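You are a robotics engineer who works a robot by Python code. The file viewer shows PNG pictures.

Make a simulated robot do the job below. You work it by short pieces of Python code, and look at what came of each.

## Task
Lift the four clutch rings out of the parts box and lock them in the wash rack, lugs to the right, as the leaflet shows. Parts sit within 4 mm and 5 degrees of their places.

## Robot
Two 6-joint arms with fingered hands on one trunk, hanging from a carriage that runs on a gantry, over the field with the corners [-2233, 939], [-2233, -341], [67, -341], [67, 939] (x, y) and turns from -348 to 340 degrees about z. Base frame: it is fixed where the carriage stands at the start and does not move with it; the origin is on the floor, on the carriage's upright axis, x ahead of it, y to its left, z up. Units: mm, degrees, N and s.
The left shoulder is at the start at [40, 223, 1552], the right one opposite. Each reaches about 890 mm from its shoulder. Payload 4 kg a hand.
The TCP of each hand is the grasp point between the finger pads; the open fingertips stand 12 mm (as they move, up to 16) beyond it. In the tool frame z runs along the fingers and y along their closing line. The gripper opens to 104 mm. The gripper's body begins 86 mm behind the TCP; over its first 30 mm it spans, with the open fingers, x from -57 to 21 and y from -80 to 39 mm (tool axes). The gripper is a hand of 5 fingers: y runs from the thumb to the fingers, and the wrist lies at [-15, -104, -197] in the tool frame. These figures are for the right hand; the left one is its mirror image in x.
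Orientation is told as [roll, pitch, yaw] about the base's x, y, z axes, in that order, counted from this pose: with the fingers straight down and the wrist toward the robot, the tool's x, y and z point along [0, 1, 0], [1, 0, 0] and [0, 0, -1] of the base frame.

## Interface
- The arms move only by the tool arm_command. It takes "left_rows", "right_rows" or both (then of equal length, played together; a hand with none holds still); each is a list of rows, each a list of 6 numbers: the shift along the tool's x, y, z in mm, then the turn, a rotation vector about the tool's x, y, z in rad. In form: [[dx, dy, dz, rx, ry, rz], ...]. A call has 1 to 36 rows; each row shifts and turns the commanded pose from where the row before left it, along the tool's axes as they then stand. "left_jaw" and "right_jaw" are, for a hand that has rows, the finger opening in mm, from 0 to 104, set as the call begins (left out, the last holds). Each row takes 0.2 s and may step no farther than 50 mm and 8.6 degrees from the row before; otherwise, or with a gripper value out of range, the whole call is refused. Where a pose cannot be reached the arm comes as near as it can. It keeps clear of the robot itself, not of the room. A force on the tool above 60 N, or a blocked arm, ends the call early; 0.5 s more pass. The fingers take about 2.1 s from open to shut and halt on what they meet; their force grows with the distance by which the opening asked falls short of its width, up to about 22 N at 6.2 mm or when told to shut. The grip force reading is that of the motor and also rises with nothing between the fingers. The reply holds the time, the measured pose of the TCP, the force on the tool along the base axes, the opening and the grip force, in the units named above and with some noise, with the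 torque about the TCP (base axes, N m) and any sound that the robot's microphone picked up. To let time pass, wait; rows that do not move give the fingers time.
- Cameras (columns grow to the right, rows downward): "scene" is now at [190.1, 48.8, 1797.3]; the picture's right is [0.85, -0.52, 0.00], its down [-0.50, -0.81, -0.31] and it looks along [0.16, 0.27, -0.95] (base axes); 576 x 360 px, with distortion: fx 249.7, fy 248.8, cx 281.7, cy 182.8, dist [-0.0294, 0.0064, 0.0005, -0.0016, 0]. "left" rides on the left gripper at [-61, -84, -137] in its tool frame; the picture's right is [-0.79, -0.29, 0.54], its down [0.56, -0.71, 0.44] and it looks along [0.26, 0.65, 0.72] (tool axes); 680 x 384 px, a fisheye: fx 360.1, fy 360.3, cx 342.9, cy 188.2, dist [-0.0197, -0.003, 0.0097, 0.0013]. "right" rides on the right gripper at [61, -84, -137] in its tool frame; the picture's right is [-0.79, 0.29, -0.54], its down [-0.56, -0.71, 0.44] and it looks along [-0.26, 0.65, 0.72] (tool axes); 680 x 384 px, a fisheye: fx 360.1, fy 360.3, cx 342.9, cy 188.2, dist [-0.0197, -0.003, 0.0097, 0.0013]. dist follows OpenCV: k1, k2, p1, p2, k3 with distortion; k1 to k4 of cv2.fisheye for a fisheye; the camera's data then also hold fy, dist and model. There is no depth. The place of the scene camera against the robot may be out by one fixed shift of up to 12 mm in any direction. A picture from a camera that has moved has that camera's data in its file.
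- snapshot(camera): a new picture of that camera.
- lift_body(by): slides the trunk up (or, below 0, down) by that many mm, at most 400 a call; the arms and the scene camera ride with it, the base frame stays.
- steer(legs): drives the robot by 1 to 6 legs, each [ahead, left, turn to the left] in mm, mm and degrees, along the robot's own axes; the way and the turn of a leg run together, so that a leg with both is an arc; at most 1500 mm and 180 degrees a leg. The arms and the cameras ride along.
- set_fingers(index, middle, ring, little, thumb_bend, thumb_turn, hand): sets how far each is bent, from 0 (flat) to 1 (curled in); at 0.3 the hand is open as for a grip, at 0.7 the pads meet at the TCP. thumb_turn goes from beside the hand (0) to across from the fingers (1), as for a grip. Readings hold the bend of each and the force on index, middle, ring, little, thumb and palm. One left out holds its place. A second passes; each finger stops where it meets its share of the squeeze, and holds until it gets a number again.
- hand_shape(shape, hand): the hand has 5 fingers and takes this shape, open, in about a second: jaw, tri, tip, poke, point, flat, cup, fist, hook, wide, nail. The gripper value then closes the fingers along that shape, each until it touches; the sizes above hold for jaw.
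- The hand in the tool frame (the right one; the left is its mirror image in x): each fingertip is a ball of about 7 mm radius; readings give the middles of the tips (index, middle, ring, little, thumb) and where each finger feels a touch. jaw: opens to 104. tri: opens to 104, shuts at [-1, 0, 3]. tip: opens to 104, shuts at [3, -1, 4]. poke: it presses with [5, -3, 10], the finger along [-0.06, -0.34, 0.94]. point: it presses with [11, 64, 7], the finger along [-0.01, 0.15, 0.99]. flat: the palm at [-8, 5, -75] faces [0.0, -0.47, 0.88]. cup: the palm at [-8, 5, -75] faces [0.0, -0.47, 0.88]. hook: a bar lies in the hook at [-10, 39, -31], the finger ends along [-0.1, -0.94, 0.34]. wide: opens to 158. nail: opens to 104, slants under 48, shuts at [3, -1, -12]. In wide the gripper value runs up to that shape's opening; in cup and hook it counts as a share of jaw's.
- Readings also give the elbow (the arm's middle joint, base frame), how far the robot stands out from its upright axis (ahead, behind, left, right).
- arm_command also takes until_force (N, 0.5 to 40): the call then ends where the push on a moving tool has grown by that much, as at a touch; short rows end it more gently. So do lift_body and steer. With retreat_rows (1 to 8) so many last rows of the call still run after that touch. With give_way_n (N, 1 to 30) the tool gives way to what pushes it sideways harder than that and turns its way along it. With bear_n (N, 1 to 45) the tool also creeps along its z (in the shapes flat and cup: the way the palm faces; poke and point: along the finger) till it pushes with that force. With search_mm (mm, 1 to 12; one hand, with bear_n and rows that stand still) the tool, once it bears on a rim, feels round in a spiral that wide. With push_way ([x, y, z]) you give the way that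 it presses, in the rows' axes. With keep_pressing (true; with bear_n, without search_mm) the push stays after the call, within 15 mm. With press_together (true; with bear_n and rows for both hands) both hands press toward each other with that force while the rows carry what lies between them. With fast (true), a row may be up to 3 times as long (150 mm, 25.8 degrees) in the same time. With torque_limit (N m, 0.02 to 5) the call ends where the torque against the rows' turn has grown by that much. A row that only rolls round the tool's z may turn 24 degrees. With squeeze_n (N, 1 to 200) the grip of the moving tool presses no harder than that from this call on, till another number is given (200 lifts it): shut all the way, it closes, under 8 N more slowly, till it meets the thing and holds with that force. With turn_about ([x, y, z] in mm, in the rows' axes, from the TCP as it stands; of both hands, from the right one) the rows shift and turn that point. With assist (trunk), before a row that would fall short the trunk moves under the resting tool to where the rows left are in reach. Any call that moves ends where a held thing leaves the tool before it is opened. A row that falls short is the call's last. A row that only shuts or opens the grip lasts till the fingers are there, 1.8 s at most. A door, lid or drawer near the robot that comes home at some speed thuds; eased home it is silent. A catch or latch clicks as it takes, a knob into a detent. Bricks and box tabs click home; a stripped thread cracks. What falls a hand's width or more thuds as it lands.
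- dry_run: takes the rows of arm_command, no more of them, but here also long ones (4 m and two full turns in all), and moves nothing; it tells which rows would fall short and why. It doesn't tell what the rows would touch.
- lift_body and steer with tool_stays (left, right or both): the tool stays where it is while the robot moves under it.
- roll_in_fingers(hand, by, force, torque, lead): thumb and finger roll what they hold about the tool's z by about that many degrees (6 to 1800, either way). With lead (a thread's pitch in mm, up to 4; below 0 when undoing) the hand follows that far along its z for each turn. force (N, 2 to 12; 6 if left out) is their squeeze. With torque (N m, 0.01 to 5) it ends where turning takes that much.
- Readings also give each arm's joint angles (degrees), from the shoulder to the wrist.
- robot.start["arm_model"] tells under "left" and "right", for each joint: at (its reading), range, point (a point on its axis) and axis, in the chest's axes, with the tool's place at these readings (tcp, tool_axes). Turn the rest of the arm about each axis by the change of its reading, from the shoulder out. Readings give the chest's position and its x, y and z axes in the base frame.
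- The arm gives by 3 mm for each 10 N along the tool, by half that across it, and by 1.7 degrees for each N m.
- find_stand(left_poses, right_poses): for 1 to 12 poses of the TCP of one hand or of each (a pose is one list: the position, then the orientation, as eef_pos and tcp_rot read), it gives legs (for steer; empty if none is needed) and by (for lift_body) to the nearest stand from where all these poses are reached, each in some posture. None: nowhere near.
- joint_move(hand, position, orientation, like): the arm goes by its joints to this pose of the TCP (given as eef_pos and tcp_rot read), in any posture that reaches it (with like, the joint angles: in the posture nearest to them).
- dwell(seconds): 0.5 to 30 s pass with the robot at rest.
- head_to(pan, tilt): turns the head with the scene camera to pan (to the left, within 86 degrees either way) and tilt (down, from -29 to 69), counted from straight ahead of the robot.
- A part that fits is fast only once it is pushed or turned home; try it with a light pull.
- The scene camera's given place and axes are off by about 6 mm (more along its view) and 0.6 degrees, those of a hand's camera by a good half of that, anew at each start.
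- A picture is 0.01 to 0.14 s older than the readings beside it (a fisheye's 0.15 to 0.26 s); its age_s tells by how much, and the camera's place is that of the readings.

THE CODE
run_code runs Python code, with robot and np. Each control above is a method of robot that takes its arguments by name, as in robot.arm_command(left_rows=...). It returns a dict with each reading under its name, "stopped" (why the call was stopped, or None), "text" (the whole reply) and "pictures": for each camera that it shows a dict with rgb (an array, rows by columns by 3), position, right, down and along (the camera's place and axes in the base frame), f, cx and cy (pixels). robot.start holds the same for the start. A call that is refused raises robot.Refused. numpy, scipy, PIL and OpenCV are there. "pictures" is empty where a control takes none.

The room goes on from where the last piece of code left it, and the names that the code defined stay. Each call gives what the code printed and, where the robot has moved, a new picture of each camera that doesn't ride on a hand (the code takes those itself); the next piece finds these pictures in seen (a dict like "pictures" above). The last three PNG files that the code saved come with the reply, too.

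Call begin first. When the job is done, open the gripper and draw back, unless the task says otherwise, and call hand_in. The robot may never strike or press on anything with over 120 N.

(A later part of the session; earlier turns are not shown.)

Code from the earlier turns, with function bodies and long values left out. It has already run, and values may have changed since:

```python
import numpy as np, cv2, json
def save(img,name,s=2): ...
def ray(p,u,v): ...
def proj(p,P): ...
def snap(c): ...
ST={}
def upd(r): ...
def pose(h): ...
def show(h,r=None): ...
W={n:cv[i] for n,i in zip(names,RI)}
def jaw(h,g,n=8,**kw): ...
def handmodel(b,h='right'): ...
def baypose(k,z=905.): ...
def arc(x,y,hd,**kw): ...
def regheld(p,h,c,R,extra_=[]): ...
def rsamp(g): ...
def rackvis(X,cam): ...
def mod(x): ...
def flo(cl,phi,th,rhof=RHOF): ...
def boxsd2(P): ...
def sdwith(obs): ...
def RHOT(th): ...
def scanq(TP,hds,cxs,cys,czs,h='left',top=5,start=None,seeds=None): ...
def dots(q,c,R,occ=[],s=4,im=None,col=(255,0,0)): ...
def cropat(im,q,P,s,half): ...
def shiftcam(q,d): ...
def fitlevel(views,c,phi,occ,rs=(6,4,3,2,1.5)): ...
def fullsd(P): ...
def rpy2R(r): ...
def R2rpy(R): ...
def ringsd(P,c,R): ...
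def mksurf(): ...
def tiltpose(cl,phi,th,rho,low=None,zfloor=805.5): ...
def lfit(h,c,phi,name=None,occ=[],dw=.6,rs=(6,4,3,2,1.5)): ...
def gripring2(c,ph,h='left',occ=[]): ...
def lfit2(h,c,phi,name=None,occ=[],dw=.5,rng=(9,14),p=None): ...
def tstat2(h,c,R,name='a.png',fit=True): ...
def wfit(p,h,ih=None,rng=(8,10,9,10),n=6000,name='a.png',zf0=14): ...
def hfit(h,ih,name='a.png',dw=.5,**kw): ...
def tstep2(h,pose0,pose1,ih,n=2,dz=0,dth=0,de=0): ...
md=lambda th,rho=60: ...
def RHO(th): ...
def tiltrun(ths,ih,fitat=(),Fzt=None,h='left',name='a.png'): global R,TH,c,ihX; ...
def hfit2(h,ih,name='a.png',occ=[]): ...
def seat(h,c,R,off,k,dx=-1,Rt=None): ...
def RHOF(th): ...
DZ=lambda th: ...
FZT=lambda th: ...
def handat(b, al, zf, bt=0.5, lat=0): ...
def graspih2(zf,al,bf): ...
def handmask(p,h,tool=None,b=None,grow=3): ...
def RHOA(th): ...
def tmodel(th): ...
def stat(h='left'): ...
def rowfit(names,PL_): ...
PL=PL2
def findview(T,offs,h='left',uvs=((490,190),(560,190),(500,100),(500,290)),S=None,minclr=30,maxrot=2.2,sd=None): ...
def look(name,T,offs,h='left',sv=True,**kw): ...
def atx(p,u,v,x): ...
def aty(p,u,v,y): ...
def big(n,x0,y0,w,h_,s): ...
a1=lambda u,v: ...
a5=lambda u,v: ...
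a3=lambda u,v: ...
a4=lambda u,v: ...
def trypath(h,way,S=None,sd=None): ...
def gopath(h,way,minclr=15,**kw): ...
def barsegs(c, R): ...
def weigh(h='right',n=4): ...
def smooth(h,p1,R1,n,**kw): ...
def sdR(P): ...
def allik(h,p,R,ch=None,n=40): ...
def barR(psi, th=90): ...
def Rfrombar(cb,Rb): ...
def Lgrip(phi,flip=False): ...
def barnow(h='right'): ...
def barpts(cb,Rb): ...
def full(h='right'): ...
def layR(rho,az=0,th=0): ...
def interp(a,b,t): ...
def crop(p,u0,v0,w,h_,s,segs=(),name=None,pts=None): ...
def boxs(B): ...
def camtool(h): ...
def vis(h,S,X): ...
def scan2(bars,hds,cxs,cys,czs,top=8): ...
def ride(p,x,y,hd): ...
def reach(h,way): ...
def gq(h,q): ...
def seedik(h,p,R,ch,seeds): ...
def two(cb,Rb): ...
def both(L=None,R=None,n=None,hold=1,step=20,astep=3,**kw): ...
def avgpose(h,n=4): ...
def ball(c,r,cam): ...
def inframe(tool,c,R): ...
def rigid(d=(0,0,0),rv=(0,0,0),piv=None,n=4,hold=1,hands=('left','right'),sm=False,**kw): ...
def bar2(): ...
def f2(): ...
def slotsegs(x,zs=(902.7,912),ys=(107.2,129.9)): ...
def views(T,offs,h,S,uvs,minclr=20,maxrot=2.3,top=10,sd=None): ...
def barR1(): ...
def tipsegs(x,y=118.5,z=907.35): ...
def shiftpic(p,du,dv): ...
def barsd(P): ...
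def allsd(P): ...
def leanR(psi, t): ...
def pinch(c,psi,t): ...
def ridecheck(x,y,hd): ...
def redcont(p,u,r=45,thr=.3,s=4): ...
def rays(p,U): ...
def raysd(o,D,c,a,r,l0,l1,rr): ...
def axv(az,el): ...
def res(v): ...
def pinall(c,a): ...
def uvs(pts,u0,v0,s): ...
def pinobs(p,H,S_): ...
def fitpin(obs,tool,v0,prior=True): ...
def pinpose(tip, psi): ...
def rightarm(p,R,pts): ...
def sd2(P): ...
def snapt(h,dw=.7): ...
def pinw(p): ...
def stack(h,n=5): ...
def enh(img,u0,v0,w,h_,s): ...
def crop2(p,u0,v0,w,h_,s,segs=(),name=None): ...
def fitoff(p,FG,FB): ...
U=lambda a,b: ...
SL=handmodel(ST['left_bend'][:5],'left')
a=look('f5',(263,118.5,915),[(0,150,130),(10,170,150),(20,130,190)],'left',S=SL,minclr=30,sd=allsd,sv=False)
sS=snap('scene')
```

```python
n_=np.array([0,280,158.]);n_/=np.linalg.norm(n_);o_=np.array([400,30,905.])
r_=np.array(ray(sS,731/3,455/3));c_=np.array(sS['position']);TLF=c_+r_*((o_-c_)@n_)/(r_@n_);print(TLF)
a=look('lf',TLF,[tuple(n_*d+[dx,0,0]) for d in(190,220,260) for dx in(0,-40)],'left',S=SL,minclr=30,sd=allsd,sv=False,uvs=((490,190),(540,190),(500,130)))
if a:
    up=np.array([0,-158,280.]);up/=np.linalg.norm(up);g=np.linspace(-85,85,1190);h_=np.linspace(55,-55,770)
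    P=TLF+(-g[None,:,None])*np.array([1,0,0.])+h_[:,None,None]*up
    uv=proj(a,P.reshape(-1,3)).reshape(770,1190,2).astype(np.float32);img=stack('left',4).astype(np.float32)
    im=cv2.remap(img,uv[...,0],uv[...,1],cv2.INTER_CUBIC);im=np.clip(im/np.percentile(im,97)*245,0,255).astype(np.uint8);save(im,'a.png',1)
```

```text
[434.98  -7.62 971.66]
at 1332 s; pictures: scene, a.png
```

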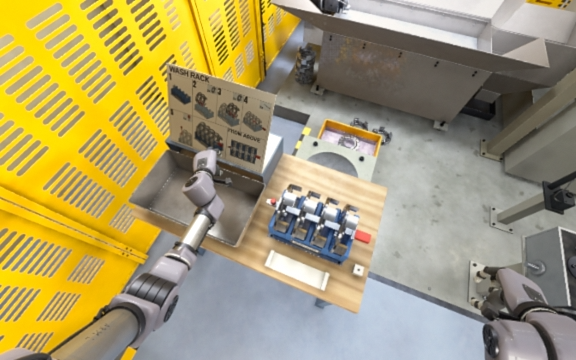

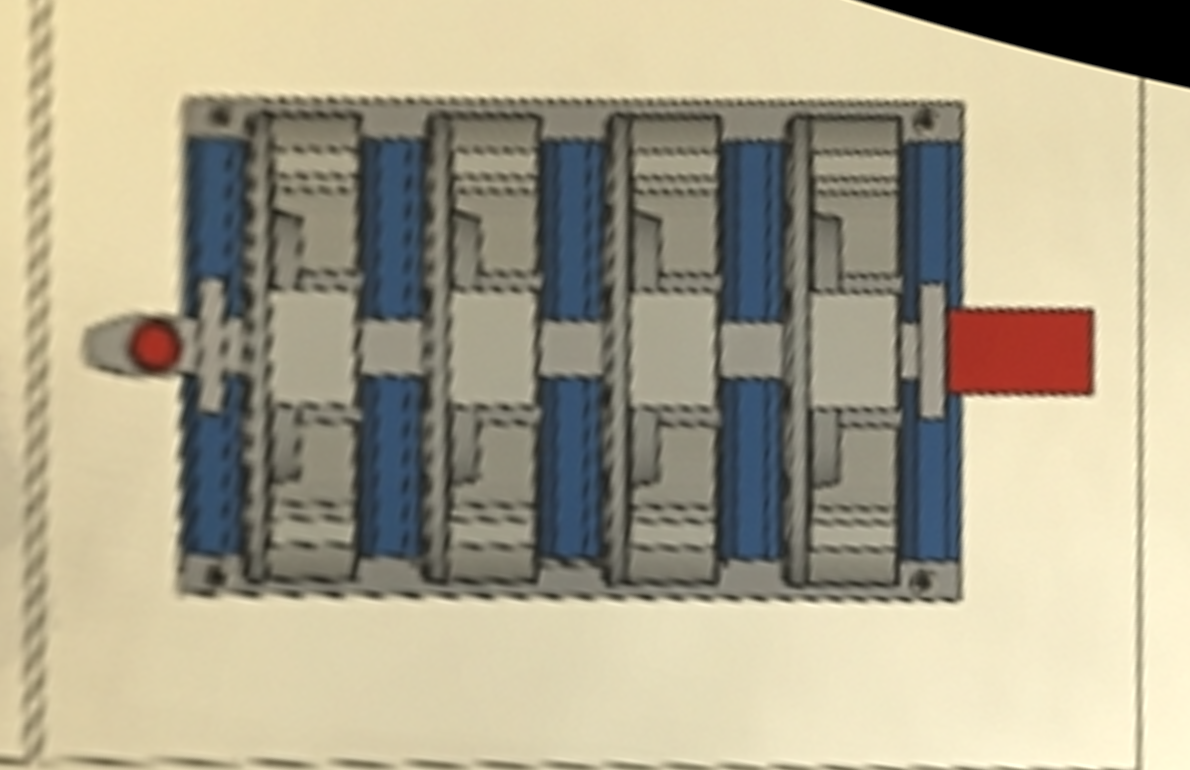

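```python
gopath('left',[(pose('left')[0]+[0,70,50],pose('left')[1]),(np.array([420,290,1130.]),rpy2R((0,10,-88)))],minclr=28,S=SL,sd=allsd)
if ridecheck(0,880,-90)>50: arc(0,880,-90)
for h in('left','right'):
    upd(robot.hand_shape(shape='jaw',hand=h));jaw(h,100,n=5)
robot.head_to(pan=8,tilt=52);upd(robot.dwell(seconds=3));show('left');show('right')
sS=snap('scene');save(sS['rgb'],'s.png',3)
```

```text
clr 43.9 err 0.0 jump 12 margin 13.2 [ -4.  28.   0. 131.  24. -96.  18.]
left pos [421.1, 290.4, 1132.0] rot [0.1, 10.0, -88.2] F [-1.0, 0.0, 0.6] M [-0.01, -0.03, 0.02] gap 47.4 gf 0.0 J [-4.3, 28.5, 0.0, 131.0, 24.1, -95.7, 18.2] stopped None
ride [206. 306.]
[] None [-6.2, 874.0, -90.1] 1337.5
left pos [342.9, 477.8, 1131.4] rot [-0.1, 10.1, -90.0] F [-0.5, -0.3, -0.4] M [-0.01, -0.01, 0.02] gap 99.2 gf 0.0 J [-4.3, 28.8, 0.0, 131.0, 24.5, -95.7, 18.5] stopped None
right pos [-376.6, 449.2, 1149.1] rot [-0.2, 0.2, -103.1] F [0.3, 0.0, 0.1] M [0.0, -0.04, 0.0] gap 97.8 gf 0.1 J [-5.5, 29.8, 0.0, 130.2, 14.4, -87.6, 29.7] stopped None
at 1347 s; pictures: scene, s.png
```

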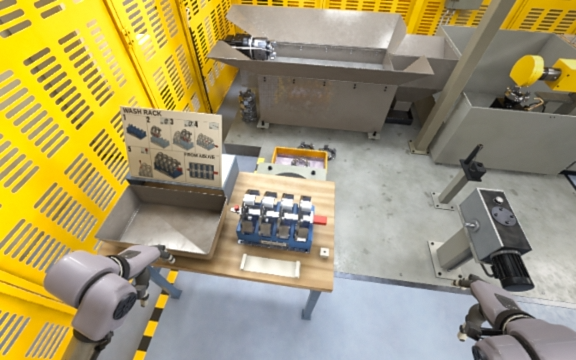

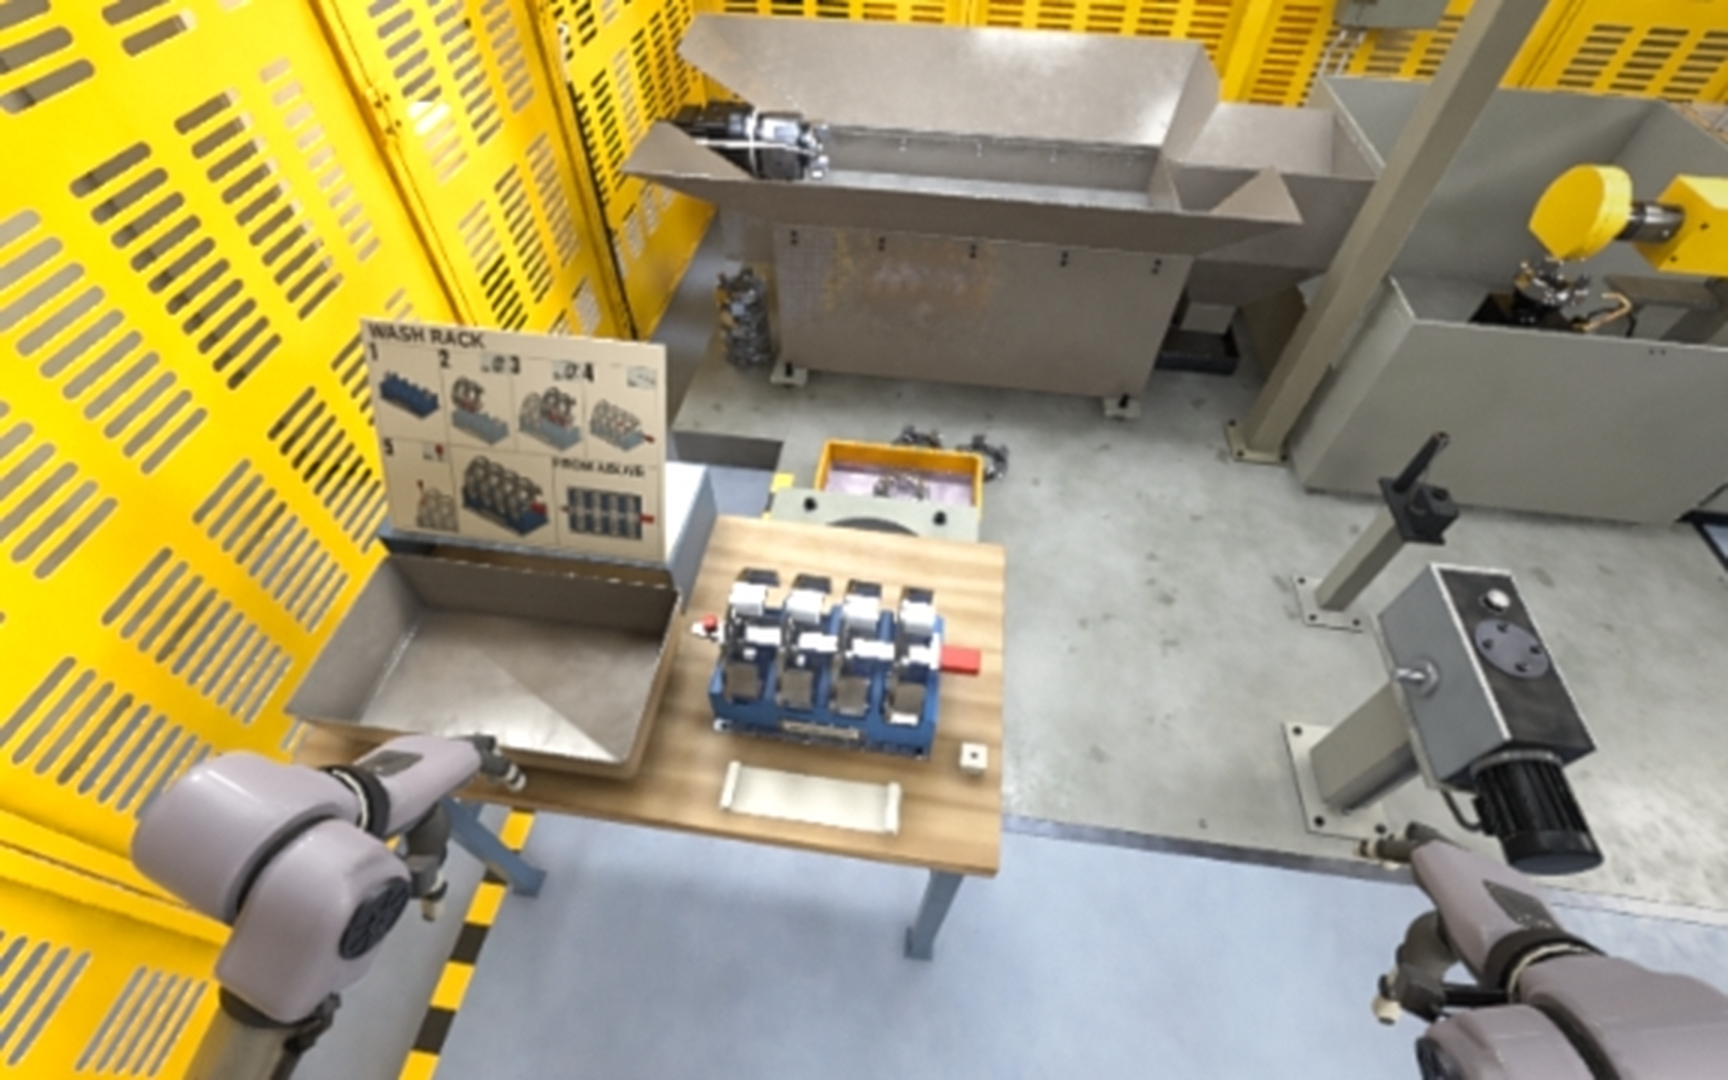

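Request:
hand_in()

```text
Handed in.
```

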